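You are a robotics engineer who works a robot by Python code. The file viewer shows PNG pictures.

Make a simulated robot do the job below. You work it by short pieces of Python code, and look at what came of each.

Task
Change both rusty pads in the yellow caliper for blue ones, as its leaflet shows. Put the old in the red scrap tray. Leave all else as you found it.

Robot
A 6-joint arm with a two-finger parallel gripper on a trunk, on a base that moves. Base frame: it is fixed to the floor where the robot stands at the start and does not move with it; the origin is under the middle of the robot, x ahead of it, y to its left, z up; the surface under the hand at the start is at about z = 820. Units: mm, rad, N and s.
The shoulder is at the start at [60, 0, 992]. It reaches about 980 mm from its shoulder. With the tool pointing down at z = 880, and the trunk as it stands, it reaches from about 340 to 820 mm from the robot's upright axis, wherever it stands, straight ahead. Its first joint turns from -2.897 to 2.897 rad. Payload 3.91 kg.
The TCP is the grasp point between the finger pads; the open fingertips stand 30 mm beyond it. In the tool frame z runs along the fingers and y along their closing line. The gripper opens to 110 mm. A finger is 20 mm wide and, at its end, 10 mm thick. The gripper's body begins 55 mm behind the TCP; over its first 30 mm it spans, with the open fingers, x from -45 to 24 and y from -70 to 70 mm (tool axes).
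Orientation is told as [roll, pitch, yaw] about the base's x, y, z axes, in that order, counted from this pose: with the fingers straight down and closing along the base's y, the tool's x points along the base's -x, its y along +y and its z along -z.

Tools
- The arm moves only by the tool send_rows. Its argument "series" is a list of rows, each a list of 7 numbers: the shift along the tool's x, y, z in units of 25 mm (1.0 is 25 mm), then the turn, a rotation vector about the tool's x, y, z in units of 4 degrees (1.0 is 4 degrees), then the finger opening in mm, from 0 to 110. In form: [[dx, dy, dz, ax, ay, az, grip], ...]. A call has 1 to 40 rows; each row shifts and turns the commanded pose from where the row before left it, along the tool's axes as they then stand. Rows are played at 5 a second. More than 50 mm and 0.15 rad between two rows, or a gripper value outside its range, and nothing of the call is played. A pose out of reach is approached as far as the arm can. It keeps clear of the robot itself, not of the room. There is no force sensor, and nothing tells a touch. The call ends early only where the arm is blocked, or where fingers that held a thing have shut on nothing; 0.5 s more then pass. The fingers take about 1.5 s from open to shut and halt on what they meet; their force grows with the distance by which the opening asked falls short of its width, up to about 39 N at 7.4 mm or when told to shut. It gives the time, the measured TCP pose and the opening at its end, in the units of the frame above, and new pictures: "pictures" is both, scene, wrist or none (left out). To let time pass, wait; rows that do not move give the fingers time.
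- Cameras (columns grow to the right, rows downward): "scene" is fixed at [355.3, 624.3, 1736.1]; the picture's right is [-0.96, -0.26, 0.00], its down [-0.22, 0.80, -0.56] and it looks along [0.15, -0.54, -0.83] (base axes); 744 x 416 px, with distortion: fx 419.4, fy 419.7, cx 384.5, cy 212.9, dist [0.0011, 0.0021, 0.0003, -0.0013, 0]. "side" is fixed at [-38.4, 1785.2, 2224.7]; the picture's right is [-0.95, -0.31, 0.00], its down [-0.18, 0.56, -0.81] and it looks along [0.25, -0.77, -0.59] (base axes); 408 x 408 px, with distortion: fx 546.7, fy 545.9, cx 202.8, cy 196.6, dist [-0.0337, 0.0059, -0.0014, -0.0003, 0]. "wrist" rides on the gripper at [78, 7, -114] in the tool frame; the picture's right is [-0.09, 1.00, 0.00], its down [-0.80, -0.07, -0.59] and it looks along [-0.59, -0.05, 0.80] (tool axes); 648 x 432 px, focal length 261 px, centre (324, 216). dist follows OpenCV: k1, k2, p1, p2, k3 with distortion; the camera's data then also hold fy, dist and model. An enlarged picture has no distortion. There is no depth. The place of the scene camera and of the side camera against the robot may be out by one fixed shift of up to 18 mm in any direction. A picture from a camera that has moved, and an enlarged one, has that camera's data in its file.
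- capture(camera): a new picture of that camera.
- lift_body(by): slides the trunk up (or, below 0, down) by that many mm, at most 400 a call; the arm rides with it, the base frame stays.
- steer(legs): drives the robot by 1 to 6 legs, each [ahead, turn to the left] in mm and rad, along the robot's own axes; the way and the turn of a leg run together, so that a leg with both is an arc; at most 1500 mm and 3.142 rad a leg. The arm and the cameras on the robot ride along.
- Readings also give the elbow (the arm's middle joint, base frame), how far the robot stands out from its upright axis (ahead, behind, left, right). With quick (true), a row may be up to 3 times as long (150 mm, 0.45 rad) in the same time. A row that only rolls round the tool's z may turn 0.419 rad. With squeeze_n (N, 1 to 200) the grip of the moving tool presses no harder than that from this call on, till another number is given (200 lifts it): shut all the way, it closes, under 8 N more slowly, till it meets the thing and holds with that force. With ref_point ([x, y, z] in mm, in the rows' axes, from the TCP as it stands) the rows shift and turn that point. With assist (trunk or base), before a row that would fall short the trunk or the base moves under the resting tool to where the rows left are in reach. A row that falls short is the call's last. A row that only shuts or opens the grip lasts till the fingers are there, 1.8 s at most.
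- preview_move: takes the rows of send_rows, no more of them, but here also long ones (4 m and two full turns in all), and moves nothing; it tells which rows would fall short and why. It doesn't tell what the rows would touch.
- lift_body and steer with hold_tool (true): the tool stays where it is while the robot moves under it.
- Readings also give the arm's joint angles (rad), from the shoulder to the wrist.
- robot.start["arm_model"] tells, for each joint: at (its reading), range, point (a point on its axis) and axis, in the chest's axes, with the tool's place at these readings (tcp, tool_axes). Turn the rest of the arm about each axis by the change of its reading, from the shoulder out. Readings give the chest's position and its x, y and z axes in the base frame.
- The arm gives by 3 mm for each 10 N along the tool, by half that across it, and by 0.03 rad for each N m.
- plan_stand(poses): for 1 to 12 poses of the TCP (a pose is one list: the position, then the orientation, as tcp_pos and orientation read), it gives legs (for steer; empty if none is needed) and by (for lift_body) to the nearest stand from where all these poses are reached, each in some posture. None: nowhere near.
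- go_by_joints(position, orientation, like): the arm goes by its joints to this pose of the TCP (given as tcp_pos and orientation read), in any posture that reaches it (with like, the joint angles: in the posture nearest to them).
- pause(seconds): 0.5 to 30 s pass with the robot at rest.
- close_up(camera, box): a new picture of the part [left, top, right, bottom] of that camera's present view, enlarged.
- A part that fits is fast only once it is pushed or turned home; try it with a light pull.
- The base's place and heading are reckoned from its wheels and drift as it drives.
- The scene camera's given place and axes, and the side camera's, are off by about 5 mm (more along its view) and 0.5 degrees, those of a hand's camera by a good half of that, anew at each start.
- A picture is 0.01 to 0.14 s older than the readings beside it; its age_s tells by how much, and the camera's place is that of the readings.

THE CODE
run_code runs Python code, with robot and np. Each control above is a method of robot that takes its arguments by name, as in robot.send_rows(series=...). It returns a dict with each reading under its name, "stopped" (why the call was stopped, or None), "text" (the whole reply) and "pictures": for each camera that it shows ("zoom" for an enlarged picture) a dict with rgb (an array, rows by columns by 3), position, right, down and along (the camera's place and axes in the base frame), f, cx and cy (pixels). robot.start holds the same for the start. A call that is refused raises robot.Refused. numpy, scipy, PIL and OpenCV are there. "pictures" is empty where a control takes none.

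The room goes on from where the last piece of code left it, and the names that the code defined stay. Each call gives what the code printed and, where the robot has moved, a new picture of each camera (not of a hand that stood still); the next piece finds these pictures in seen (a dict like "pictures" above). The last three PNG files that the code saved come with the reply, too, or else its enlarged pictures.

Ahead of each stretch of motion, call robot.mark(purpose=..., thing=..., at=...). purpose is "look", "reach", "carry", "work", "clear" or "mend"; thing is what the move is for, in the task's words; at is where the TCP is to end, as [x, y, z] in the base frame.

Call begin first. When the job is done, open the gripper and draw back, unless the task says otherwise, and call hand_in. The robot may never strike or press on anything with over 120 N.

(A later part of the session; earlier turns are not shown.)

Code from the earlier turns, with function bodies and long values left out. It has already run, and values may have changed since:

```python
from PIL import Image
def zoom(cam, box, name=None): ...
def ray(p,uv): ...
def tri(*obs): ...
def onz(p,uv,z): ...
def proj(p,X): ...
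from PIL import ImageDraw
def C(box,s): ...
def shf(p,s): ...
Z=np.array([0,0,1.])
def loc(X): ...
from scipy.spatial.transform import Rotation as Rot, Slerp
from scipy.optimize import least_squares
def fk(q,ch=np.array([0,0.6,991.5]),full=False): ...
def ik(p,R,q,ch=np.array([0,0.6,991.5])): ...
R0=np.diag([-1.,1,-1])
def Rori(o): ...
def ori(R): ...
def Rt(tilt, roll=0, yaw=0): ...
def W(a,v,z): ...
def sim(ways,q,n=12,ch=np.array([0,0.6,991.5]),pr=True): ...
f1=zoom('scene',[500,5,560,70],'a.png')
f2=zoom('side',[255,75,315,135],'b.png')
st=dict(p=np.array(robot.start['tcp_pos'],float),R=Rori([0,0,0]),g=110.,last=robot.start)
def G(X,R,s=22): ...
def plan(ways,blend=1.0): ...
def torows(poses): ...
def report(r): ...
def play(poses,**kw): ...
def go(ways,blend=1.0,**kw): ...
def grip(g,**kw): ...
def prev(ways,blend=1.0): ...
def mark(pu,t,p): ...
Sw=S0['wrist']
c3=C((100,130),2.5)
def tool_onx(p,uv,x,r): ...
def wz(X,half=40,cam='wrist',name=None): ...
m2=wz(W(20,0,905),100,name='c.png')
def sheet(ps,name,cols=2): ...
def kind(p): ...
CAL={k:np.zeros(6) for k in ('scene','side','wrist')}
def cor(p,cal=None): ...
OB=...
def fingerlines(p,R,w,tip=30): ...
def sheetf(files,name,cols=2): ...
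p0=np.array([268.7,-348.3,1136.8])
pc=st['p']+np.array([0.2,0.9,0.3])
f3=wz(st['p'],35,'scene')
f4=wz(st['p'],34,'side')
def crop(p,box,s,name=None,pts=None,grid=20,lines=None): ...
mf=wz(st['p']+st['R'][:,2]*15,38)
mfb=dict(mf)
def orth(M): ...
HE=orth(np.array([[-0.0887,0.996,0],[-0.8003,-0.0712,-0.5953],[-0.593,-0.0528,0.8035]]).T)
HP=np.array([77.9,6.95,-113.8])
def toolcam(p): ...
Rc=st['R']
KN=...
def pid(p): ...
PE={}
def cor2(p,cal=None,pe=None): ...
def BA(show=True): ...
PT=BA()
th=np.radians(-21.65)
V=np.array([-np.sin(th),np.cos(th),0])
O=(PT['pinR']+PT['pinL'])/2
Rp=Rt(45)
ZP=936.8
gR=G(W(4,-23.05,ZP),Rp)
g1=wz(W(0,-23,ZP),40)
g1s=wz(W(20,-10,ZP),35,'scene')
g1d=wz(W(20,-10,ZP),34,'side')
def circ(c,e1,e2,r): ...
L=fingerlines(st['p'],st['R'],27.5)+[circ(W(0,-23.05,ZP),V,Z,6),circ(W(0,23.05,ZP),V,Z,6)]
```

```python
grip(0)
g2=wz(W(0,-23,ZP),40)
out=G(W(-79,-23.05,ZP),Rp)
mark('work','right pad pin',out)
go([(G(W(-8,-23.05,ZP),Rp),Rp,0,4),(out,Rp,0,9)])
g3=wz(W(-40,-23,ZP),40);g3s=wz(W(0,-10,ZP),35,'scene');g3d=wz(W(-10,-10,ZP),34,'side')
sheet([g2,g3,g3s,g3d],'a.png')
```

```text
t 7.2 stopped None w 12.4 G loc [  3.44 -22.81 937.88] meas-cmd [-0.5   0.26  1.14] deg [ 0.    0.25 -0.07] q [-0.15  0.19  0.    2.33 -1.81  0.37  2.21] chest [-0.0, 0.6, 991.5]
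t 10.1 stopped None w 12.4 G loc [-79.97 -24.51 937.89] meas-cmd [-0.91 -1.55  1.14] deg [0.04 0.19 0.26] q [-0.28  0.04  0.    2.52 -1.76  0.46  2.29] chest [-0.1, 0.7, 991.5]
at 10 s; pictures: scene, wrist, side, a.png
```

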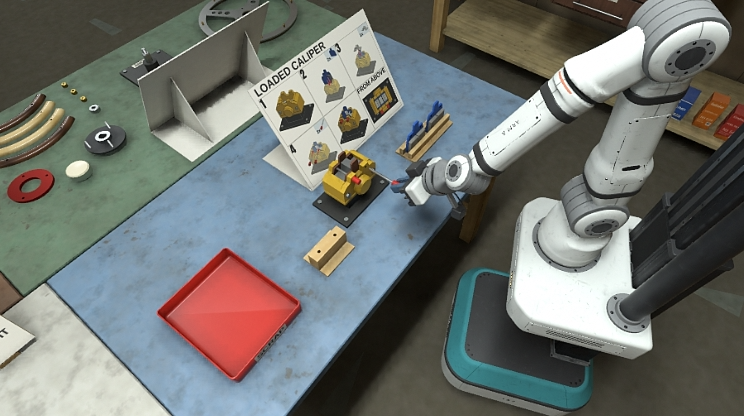

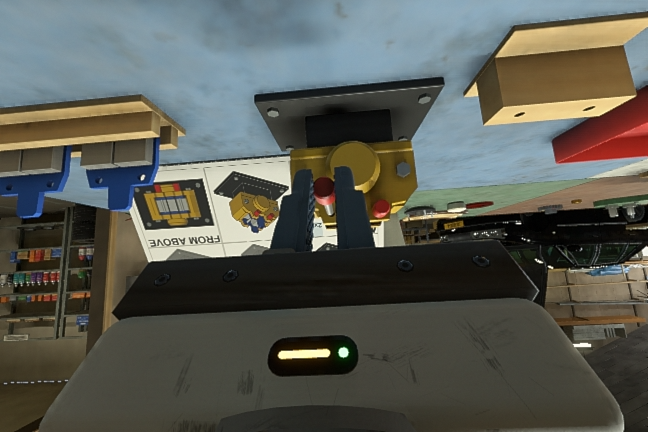

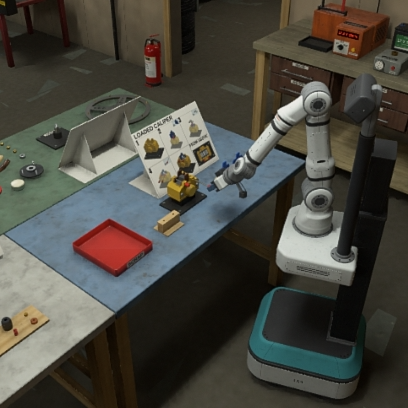

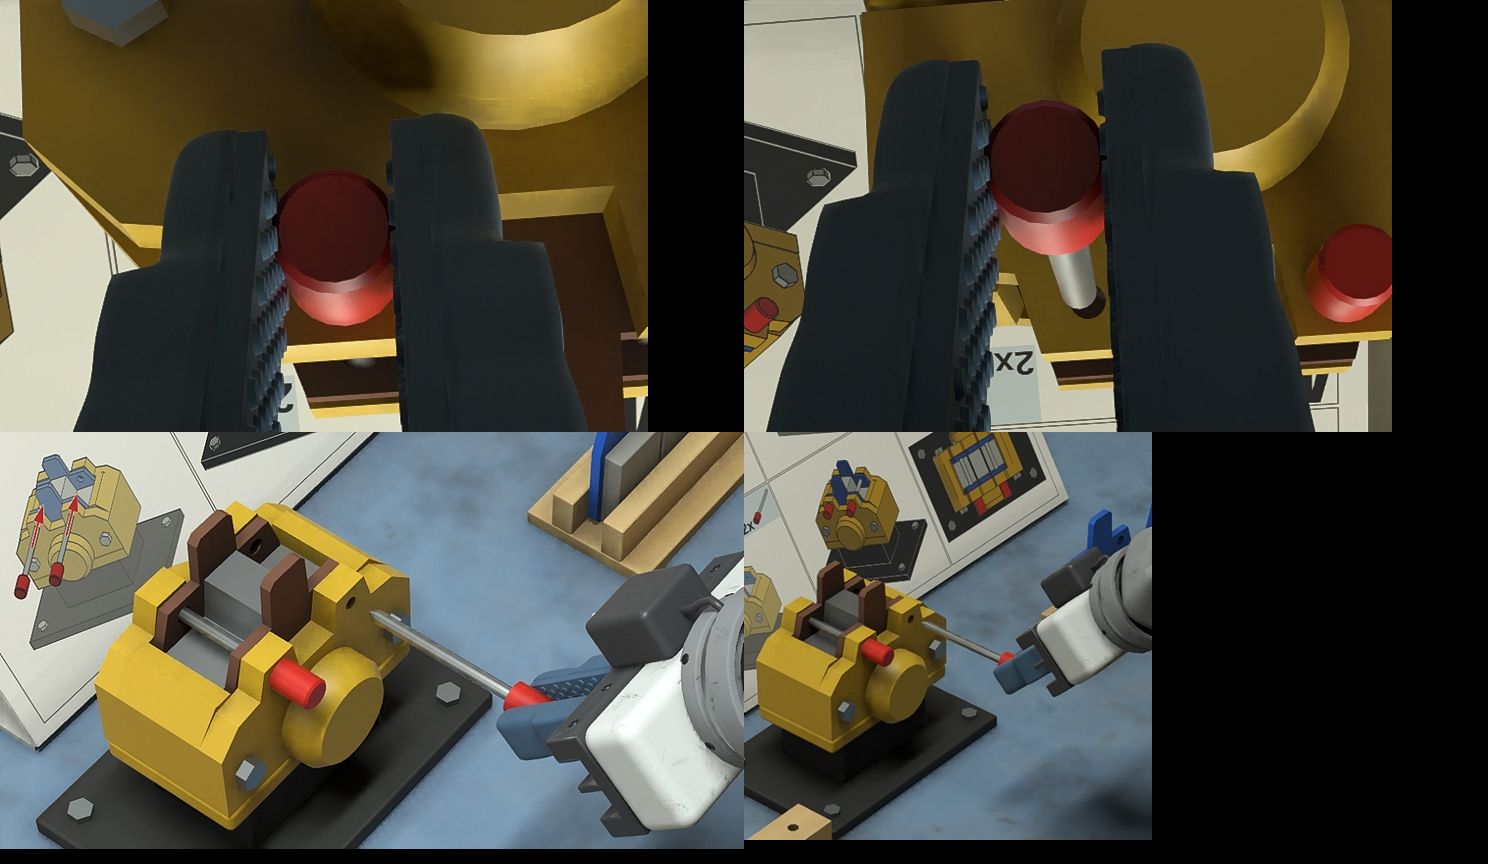

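```python
def tric(*obs): X,e=tri(*[(cor(p),uv) for p,uv in obs]);return loc(X),e
print('tip',tric((g3s,(371,181)),(g3d,(181,191)),(g3,(339,298))),'hole',tric((g3s,(351,170.5)),(g3d,(168,186)),(g3,(346,302))))
Rb2=Rt(-45,0,-20);Rb1=Rt(-45,0,-10);Rv=Rt(36)
H2=np.array([-16.3,198.3]);H1=np.array([-16.3,142.4])
mark('carry','right pad pin',G(W(*H2,915),Rb2))
go([(G(W(-82,30,990),Rv),Rv,0,25),(G(W(*H2,985),Rb2),Rb2,0,25),(G(W(*H2,965),Rb2),Rb2,0,10)])
def look3(X,name='a.png',hw=38,L=None):
    r=[wz(X,hw),wz(X,35,'scene'),wz(X,34,'side')]
    def c(p,h,s):
        u,v=proj(cor(p),X);u=int(u);v=int(v);return crop(cor(p),(u-h,v-h,u+h,v+h),s,lines=L)
    sheet([c(r[0],150,2),c(r[1],100,3),c(r[2],60,5),r[1]],name);return r
b1=look3(W(*H2,872))
```

```text
tip (array([  6.94, -23.02, 938.77]), [1.0, 1.1, 0.3]) hole (array([ 17.74, -22.41, 938.14]), [0.5, 0.7, 0.7])
t 14.3 stopped None w 12.4 G loc [-15.18 197.79 964.17] meas-cmd [ 1.14 -0.54 -0.86] deg [-0.01  0.1  -0.14] q [-0.14  0.88  0.    1.05  0.58  1.76  0.82] chest [0.1, 0.6, 991.5]
at 14 s; pictures: scene, wrist, side, a.png
```

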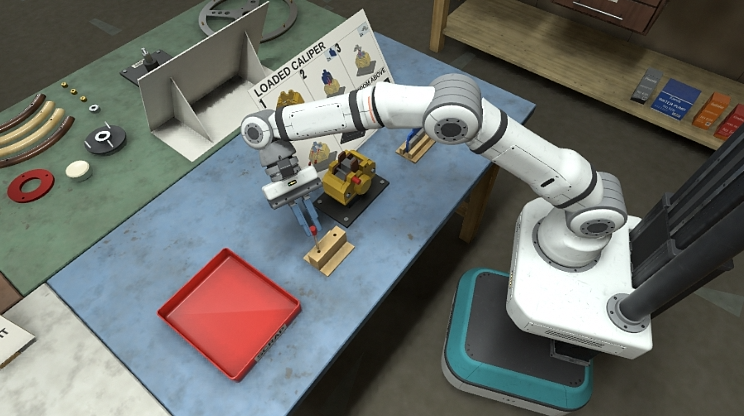

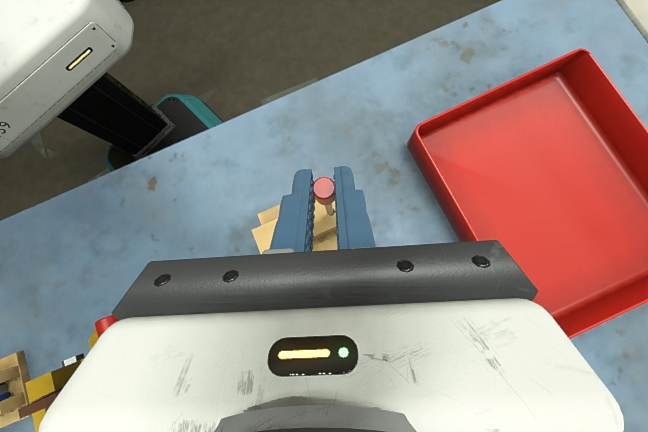

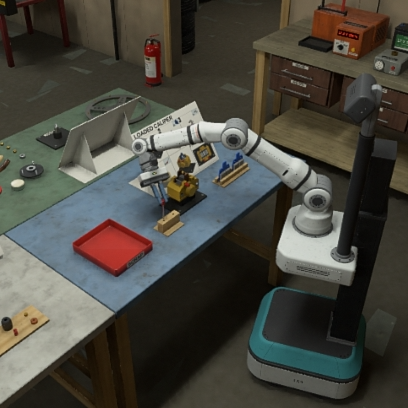

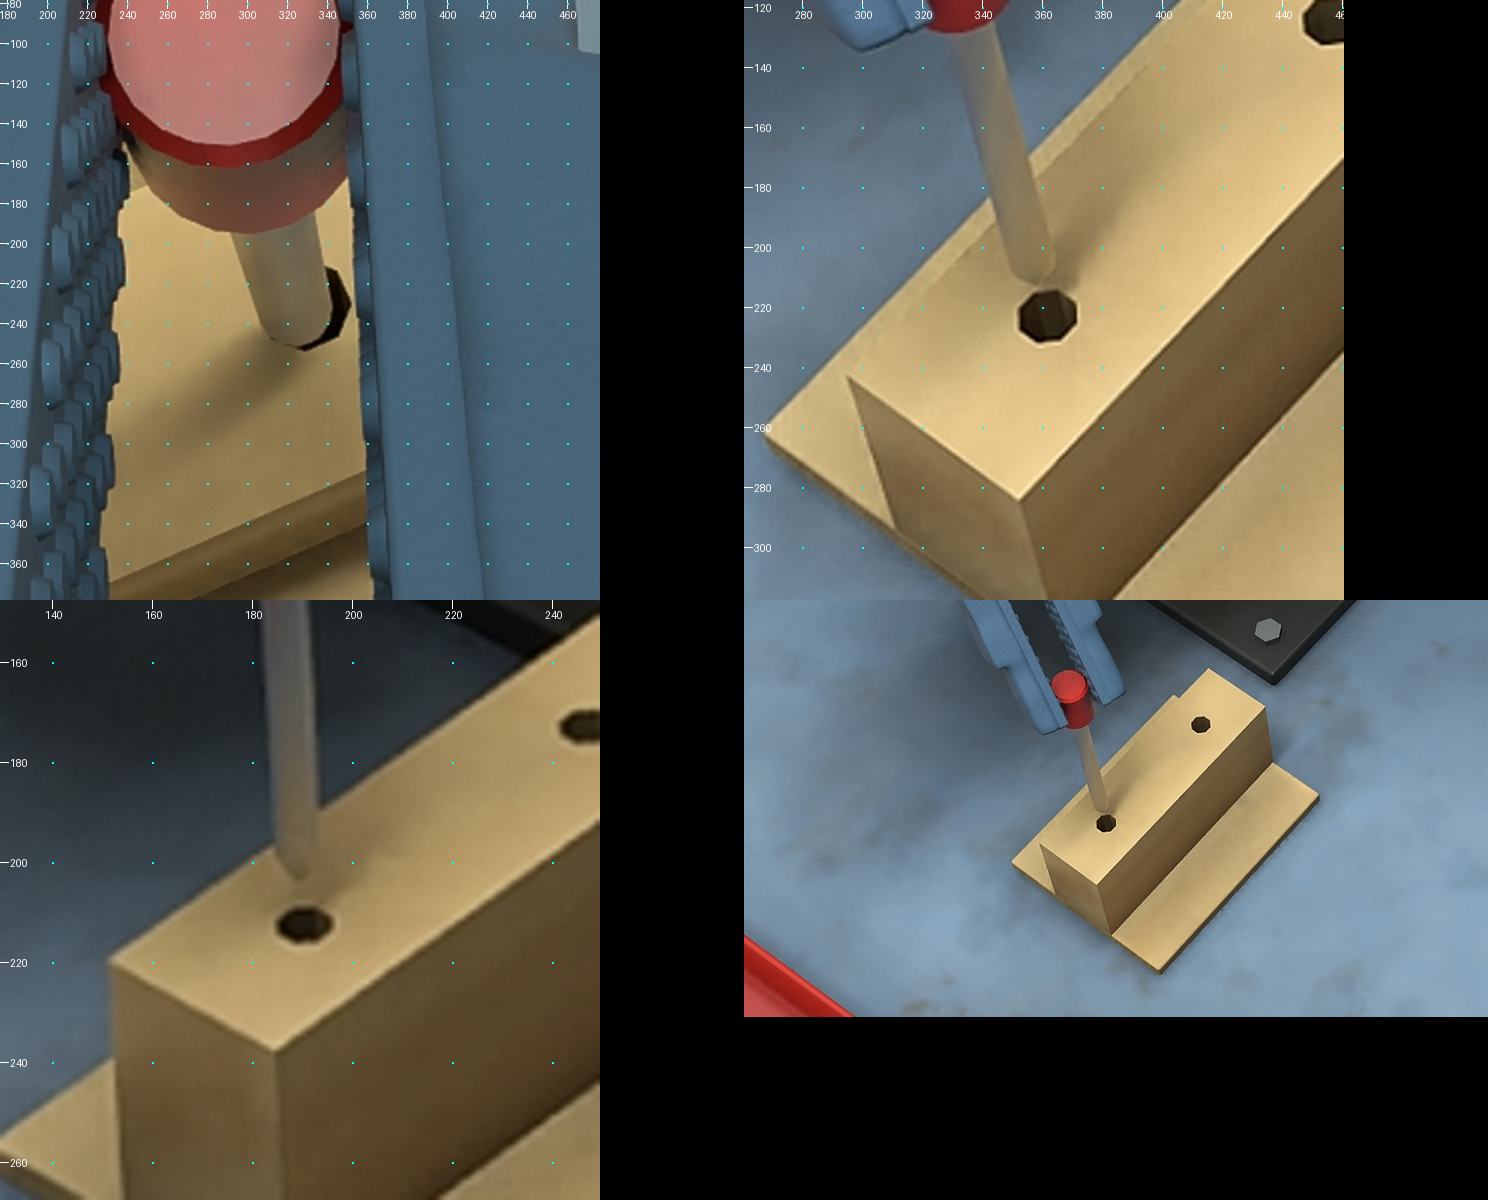

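```python
t_,e=tric((b1[0],(323.5,234)),(b1[1],(358.5,210)),(b1[2],(189,203)));h_,e2=tric((b1[0],(329,231)),(b1[1],(361.5,222.5)),(b1[2],(190.3,212.3)))
print(t_,e,h_,e2,h_-t_)
d=(h_-t_)[:2];assert np.abs(d).max()<2.5
H2c=H2+d
go([(G(W(*H2c,960),Rb2),Rb2,0,4),(G(W(*H2c,950),Rb2),Rb2,0,5),(G(W(*H2c,917),Rb2),Rb2,0,8)])
b2=look3(W(*H2,890))
```

```text
[-14.96 197.4  875.8 ] [0.3, 0.3, 0.3] [-16.4  198.49 869.17] [0.1, 0.2, 0.2] [-1.44  1.09 -6.63]
t 16.6 stopped None w 12.2 G loc [-18.57 199.33 916.65] meas-cmd [-0.78  0.04 -0.36] deg [-0.29  0.14  0.09] q [-0.15  0.92  0.    1.09  0.57  1.68  0.77] chest [0.1, 0.4, 991.5]
at 17 s; pictures: scene, wrist, side, a.png
```

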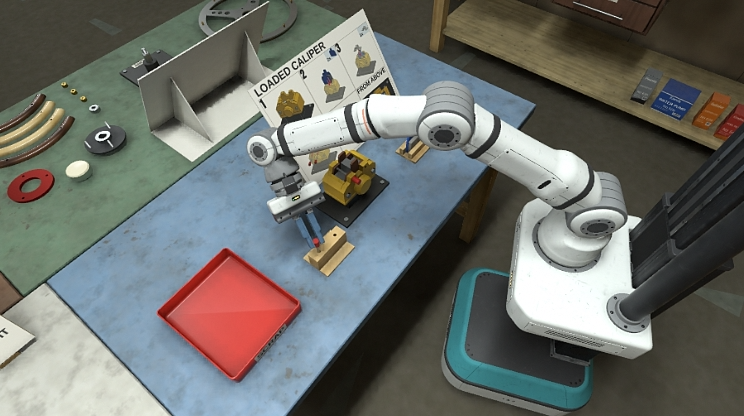

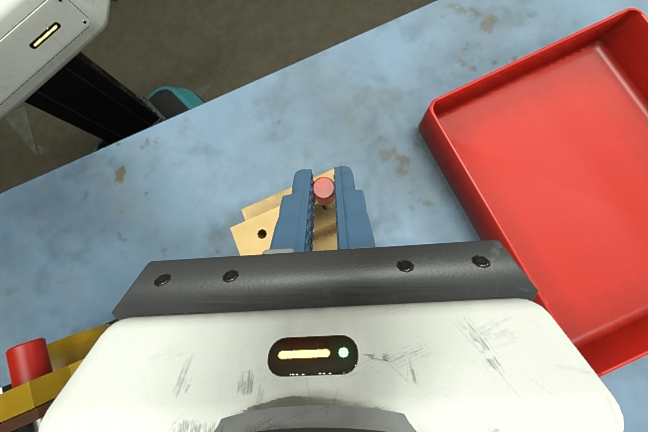

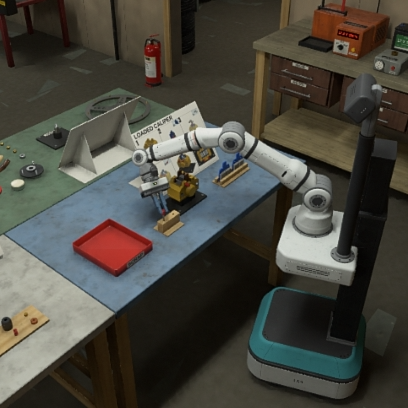

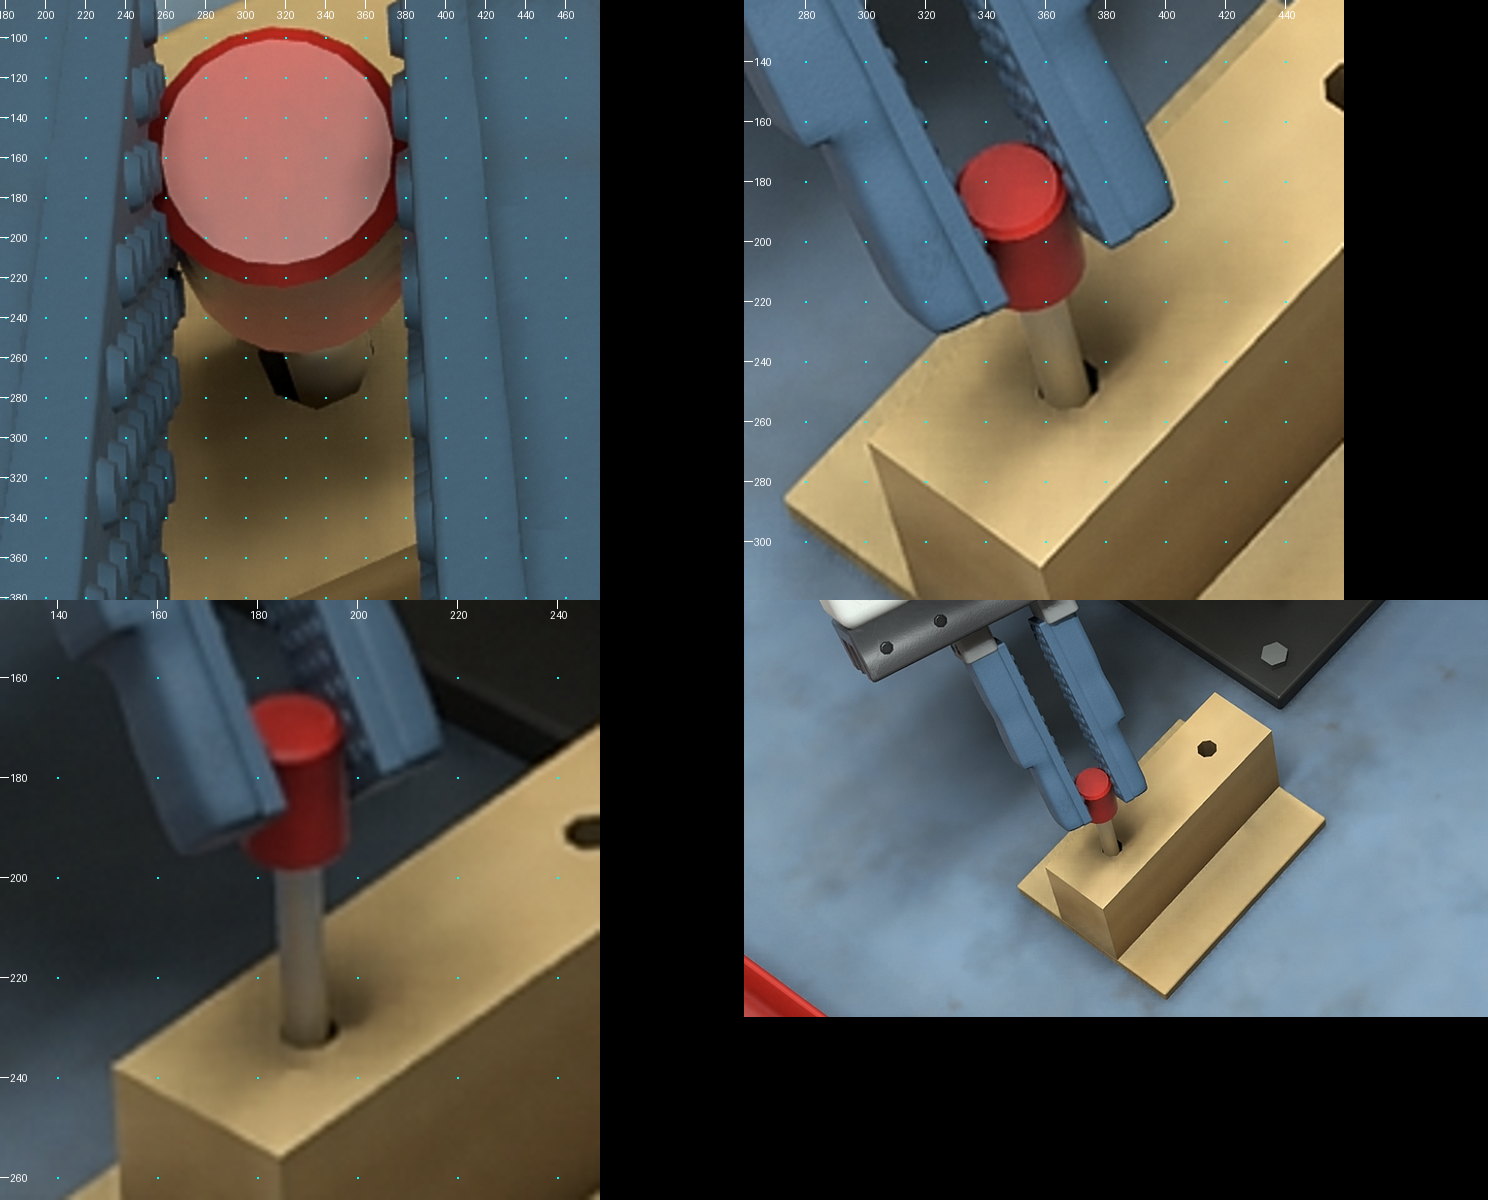

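```python
mark('clear','right pad pin',G(W(*H2,950),Rb2))
grip(27)
gL=G(W(4.5,23.05,ZP-0.7),Rp)
mark('reach','left pad pin',gL)
go([(G(W(H2[0]+3,H2[1],950),Rb2),Rb2,27,14),(G(W(-30,23.05,ZP+8),Rp),Rp,27,28),(G(W(-14,23.05,ZP),Rp),Rp,27,10),(gL,Rp,27,7)])
g4=look3(W(0,23,ZP))
b3=[wz(W(*H2,900),35,'scene'),wz(W(*H2,900),34,'side')];sheet(b3,'b.png')
```

```text
t 17.1 stopped None w 27.3 G loc [-18.99 199.78 916.45] meas-cmd [-1.19  0.52 -0.56] deg [-0.37  0.17  0.17] q [-0.15  0.92  0.    1.09  0.57  1.68  0.78] chest [0.1, 0.6, 991.5]
t 21.9 stopped None w 27.3 G loc [  4.84  22.22 936.67] meas-cmd [ 0.31 -0.89  0.54] deg [ 0.16 -0.09  0.04] q [-0.25  0.24  0.    2.27 -1.66  0.43  2.15] chest [-0.1, 0.6, 991.5]
at 22 s; pictures: scene, wrist, side, a.png, b.png
```

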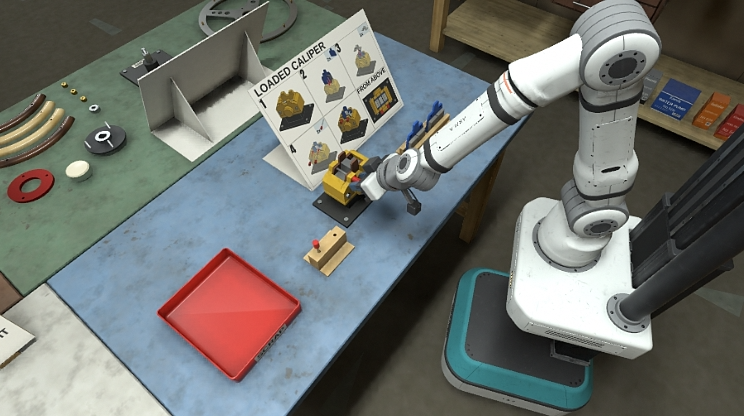

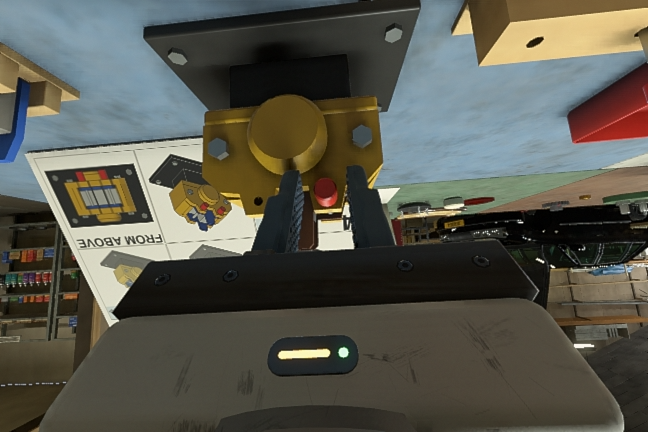

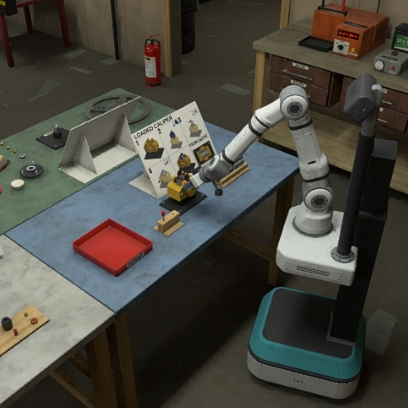

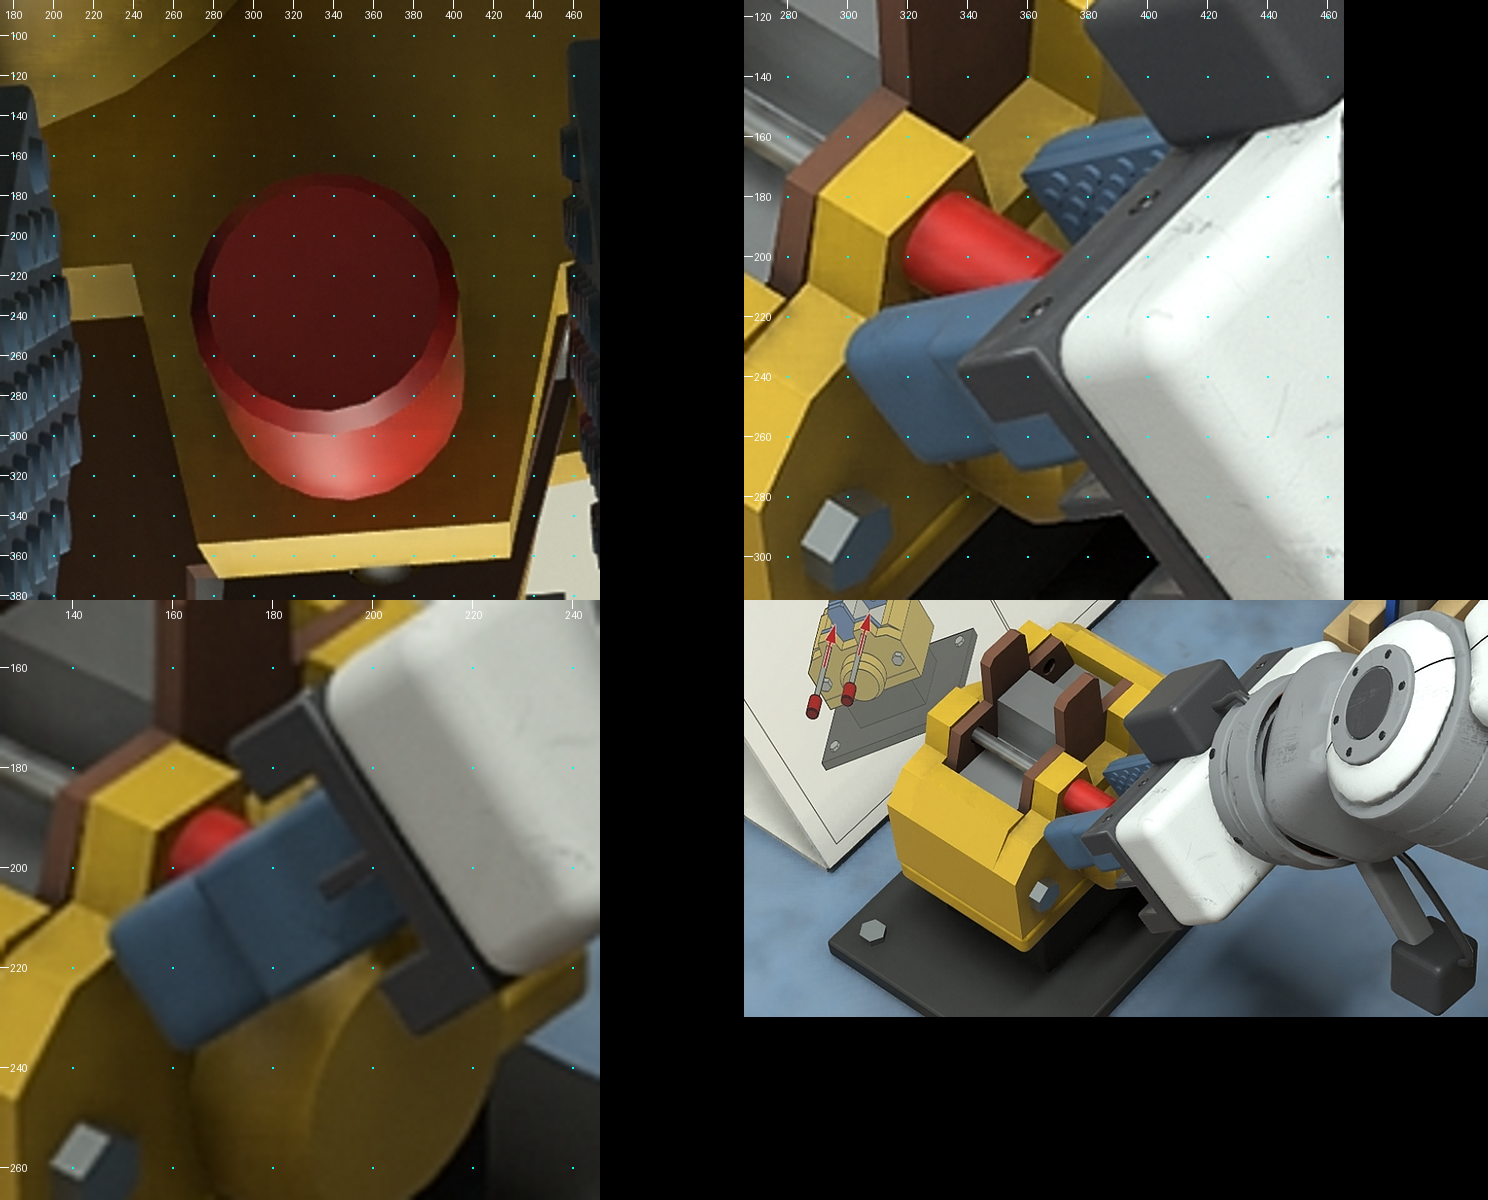

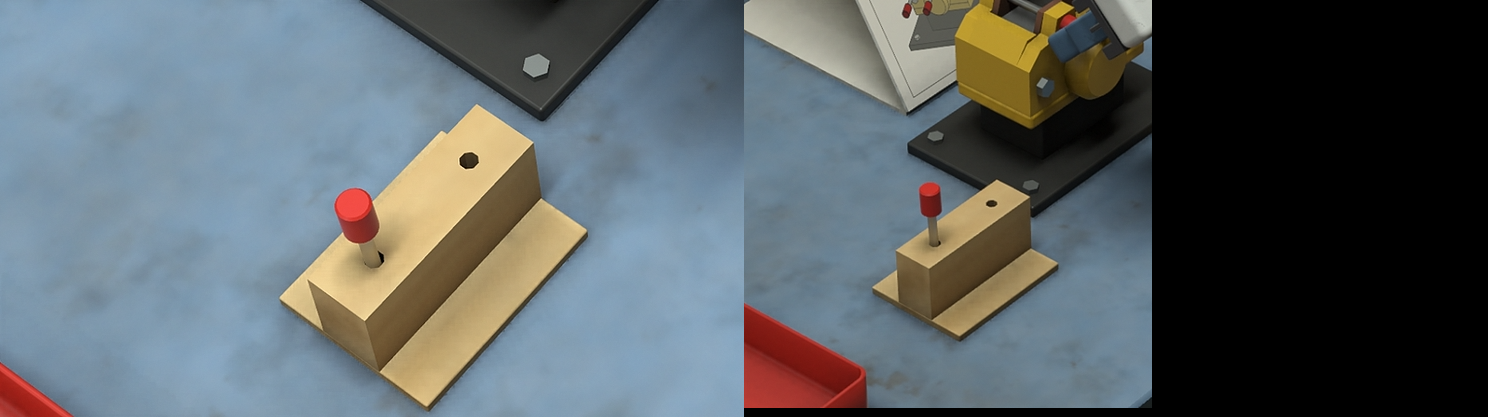

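```python
print('head top now',tric((b3[0],(353,203)),(b3[1],(186,188))),'when held',tric((b2[1],(348,181)),(b2[2],(187.3,168.5))))
grip(0)
out=G(W(-78,23.05,ZP-0.7),Rp)
mark('work','left pad pin',out)
go([(G(W(-8,23.3,ZP-0.7),Rp),Rp,0,4),(out+0.5*V,Rp,0,9)])
g5=look3(W(15,23,ZP),'b.png')
assert 11<st['last']['width']<14
mark('carry','left pad pin',G(W(*H1,914),Rb1))
Rv=Rt(25,0,-2)
go([(G(W(-80,55,980),Rv),Rv,0,25),(G(W(*H1,985),Rb1),Rb1,0,25),(G(W(*H1,964),Rb1),Rb1,0,10)])
b4=look3(W(*H1,872))
```

```text
head top now (array([-16.77, 200.72, 916.11]), [0.4, 0.4]) when held (array([-16.78, 199.19, 921.54]), [0.3, 0.3])
t 22.9 stopped None w 12.4 G loc [  4.19  22.41 936.57] meas-cmd [-0.34 -0.61  0.44] deg [-0.   -0.09 -0.12] q [-0.25  0.24  0.    2.27 -1.66  0.43  2.14] chest [-0.0, 0.7, 991.5]
t 25.9 stopped None w 12.4 G loc [-76.82  22.92 938.74] meas-cmd [ 1.18 -0.65  2.64] deg [ 0.16  0.02 -0.07] q [-0.4   0.11  0.    2.44 -1.62  0.52  2.23] chest [0.1, 0.6, 991.5]
t 29.8 stopped None w 12.4 G loc [-16.38 142.03 963.84] meas-cmd [-0.1  -0.41 -0.16] deg [ 0.12 -0.04 -0.04] q [-0.1   0.85  0.    1.1   0.46  1.83  0.62] chest [0.2, 0.6, 991.5]
at 30 s; pictures: scene, wrist, side, b.png, a.png
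```

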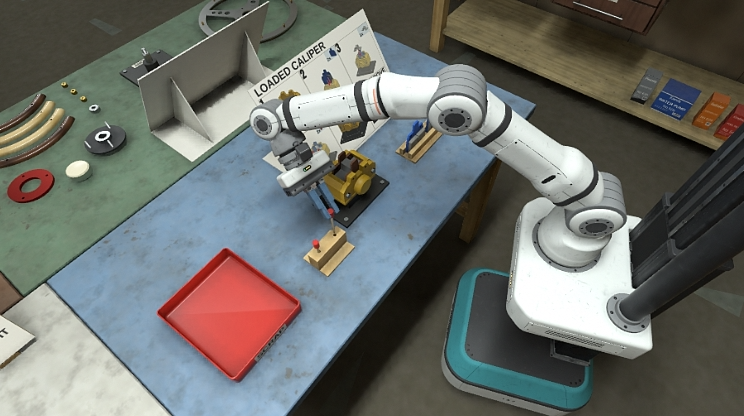

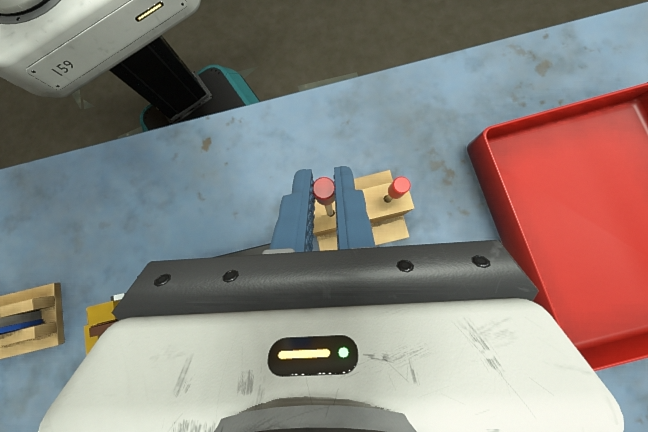

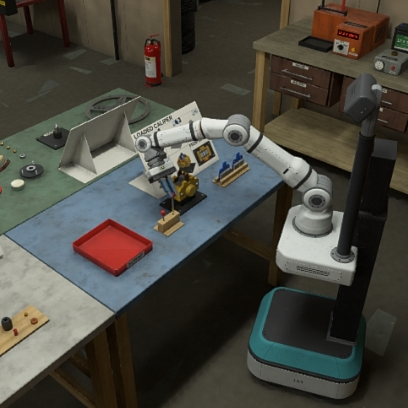

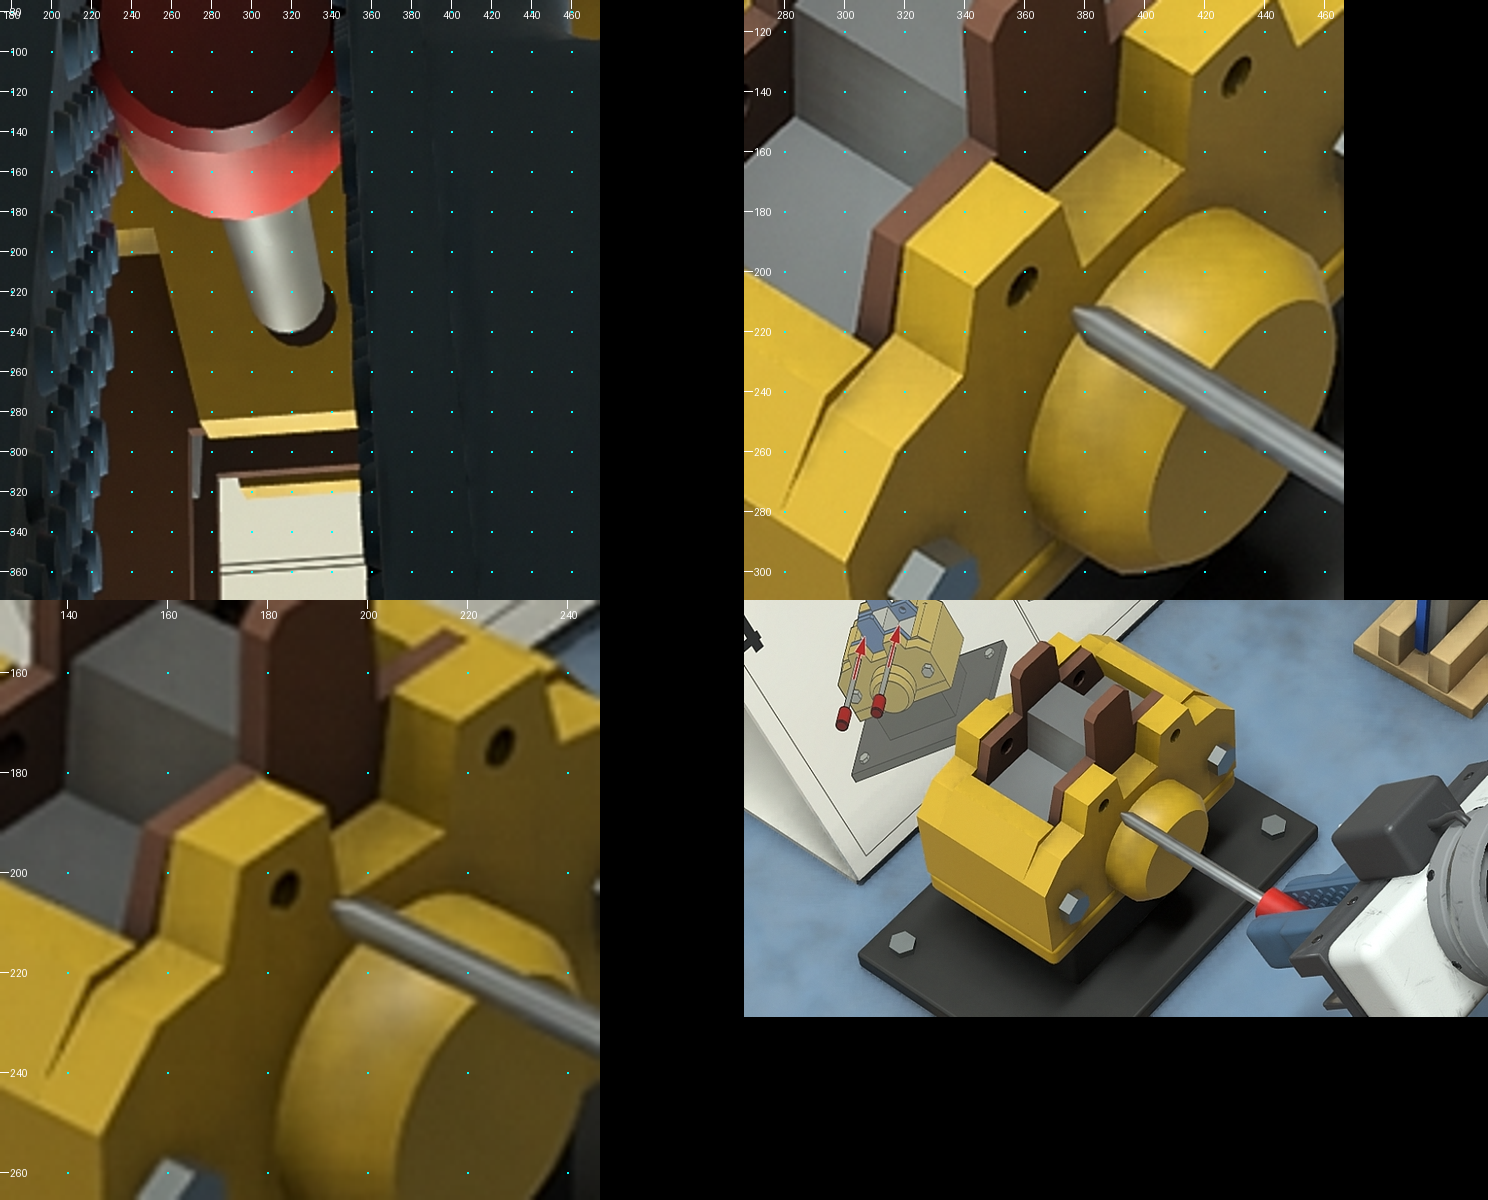

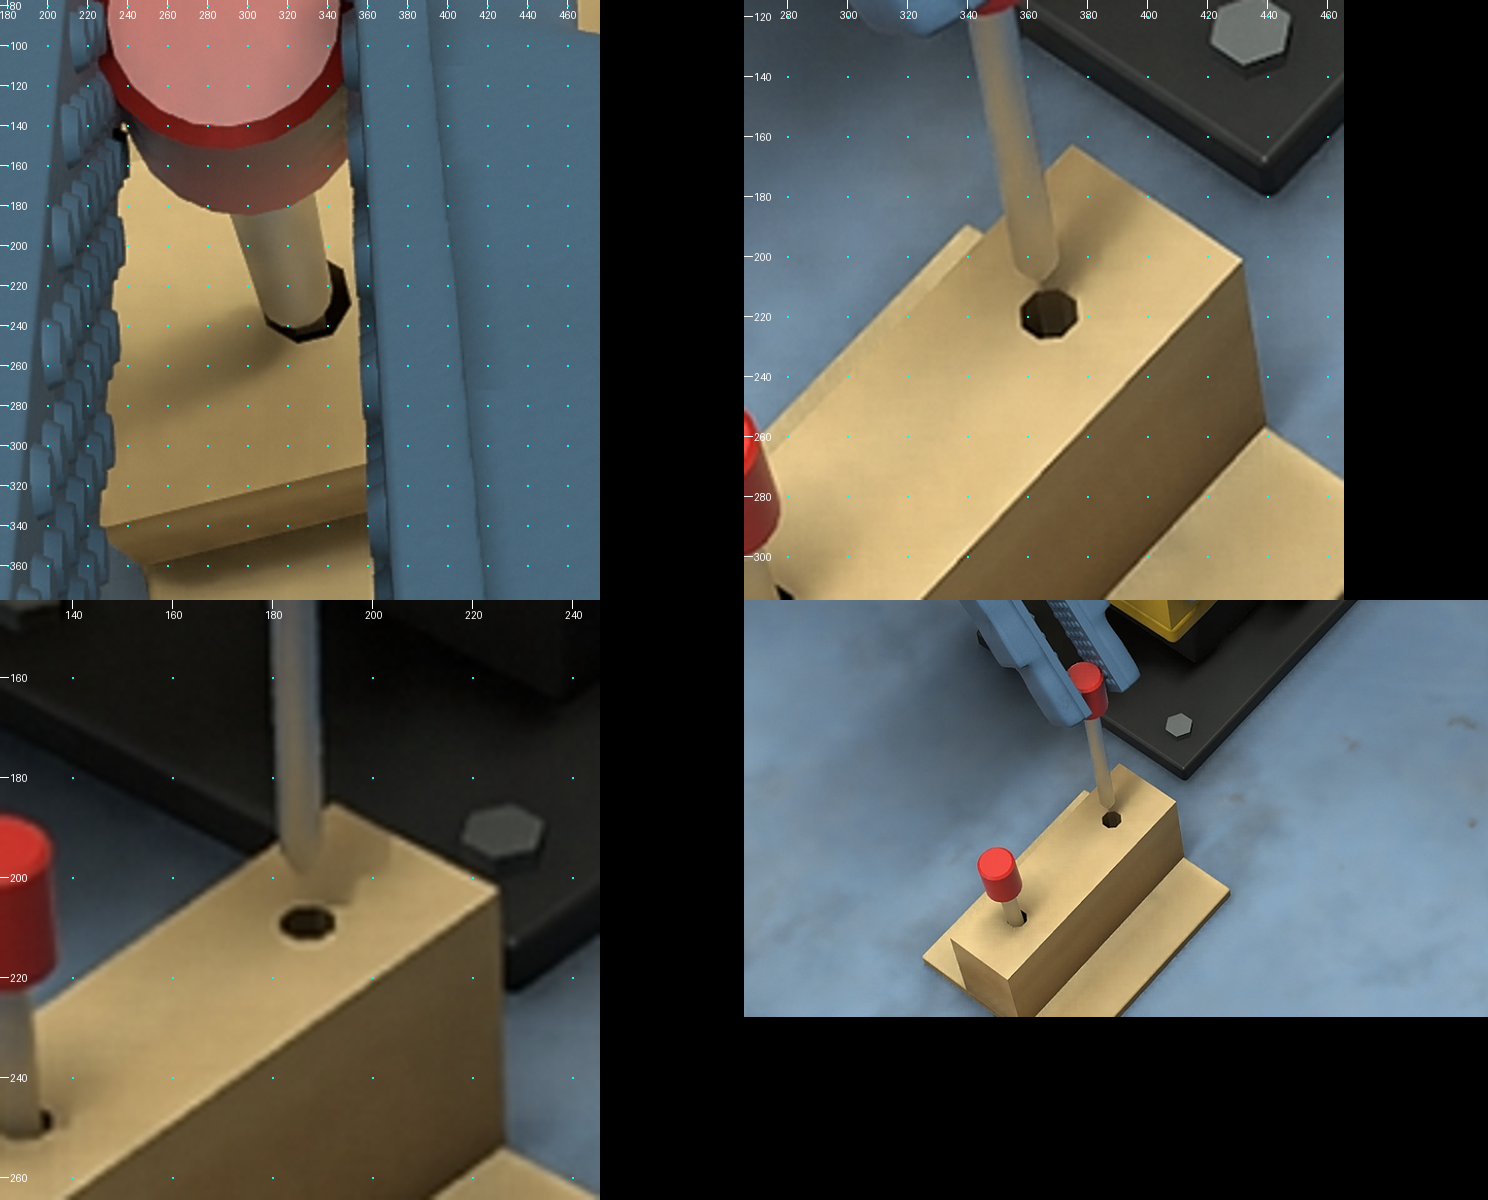

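```python
t_,e=tric((b4[0],(324,224)),(b4[1],(363.5,207.5)),(b4[2],(185.5,199.5)));h_,e2=tric((b4[0],(329.5,227)),(b4[1],(367,219)),(b4[2],(187,209)))
print(t_,e,h_,e2,h_-t_)
d=(h_-t_)[:2];assert np.abs(d).max()<1.5
H1c=H1+0.4*d
go([(G(W(*H1c,950),Rb1),Rb1,0,5),(G(W(*H1c,912.5),Rb1),Rb1,0,8)])
b5=look3(W(*H1,890),'b.png')
mark('clear','left pad pin',G(W(*H1,950),Rb1))
grip(27)
Rd=Rt(0)
def T(a,v,ztip): return W(a,v,ztip+30)   # TCP for a given fingertip height, tool down
mark('reach','pad spring',T(54,0,932))
go([(G(W(H1[0]+3,H1[1],945),Rb1),Rb1,27,14),(T(54,10,990),Rd,36,28),(T(54,0,965),Rd,36,12)])
s1=[wz(W(54,0,940),70),wz(W(54,0,940),35,'scene'),wz(W(54,0,940),34,'side')]
_=crop(s1[0],(0,0,648,432),2,'a.png',grid=40);sheet(s1[1:],'c.png')
```

```text
[-15.94 142.35 877.11] [0.5, 0.5, 0.3] [-16.86 142.72 869.59] [0.1, 0.3, 0.3] [-0.92  0.37 -7.52]
t 32.0 stopped None w 12.4 G loc [-17.27 141.55 912.48] meas-cmd [-0.58 -1.11 -0.06] deg [ 0.23  0.11 -0.18] q [-0.1   0.9   0.    1.15  0.46  1.75  0.58] chest [-0.1, 0.8, 991.6]
t 32.8 stopped None w 27.1 G loc [-16.46 141.37 911.41] meas-cmd [ 0.18 -1.13 -1.06] deg [-0.14 -0.11  0.03] q [-0.1   0.9   0.    1.15  0.45  1.74  0.58] chest [0.1, 0.6, 991.5]
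t 35.9 stopped None w 34.2 G loc [ 56.45  -1.6  973.1 ] meas-cmd [ 2.47 -1.62  0.1 ] deg [ 0.06  0.06 -0.07] q [0.01 0.46 0.   1.58 0.   1.1  0.37] chest [0.2, 0.6, 991.5]
at 36 s; pictures: scene, wrist, side, b.png, a.png, c.png
```

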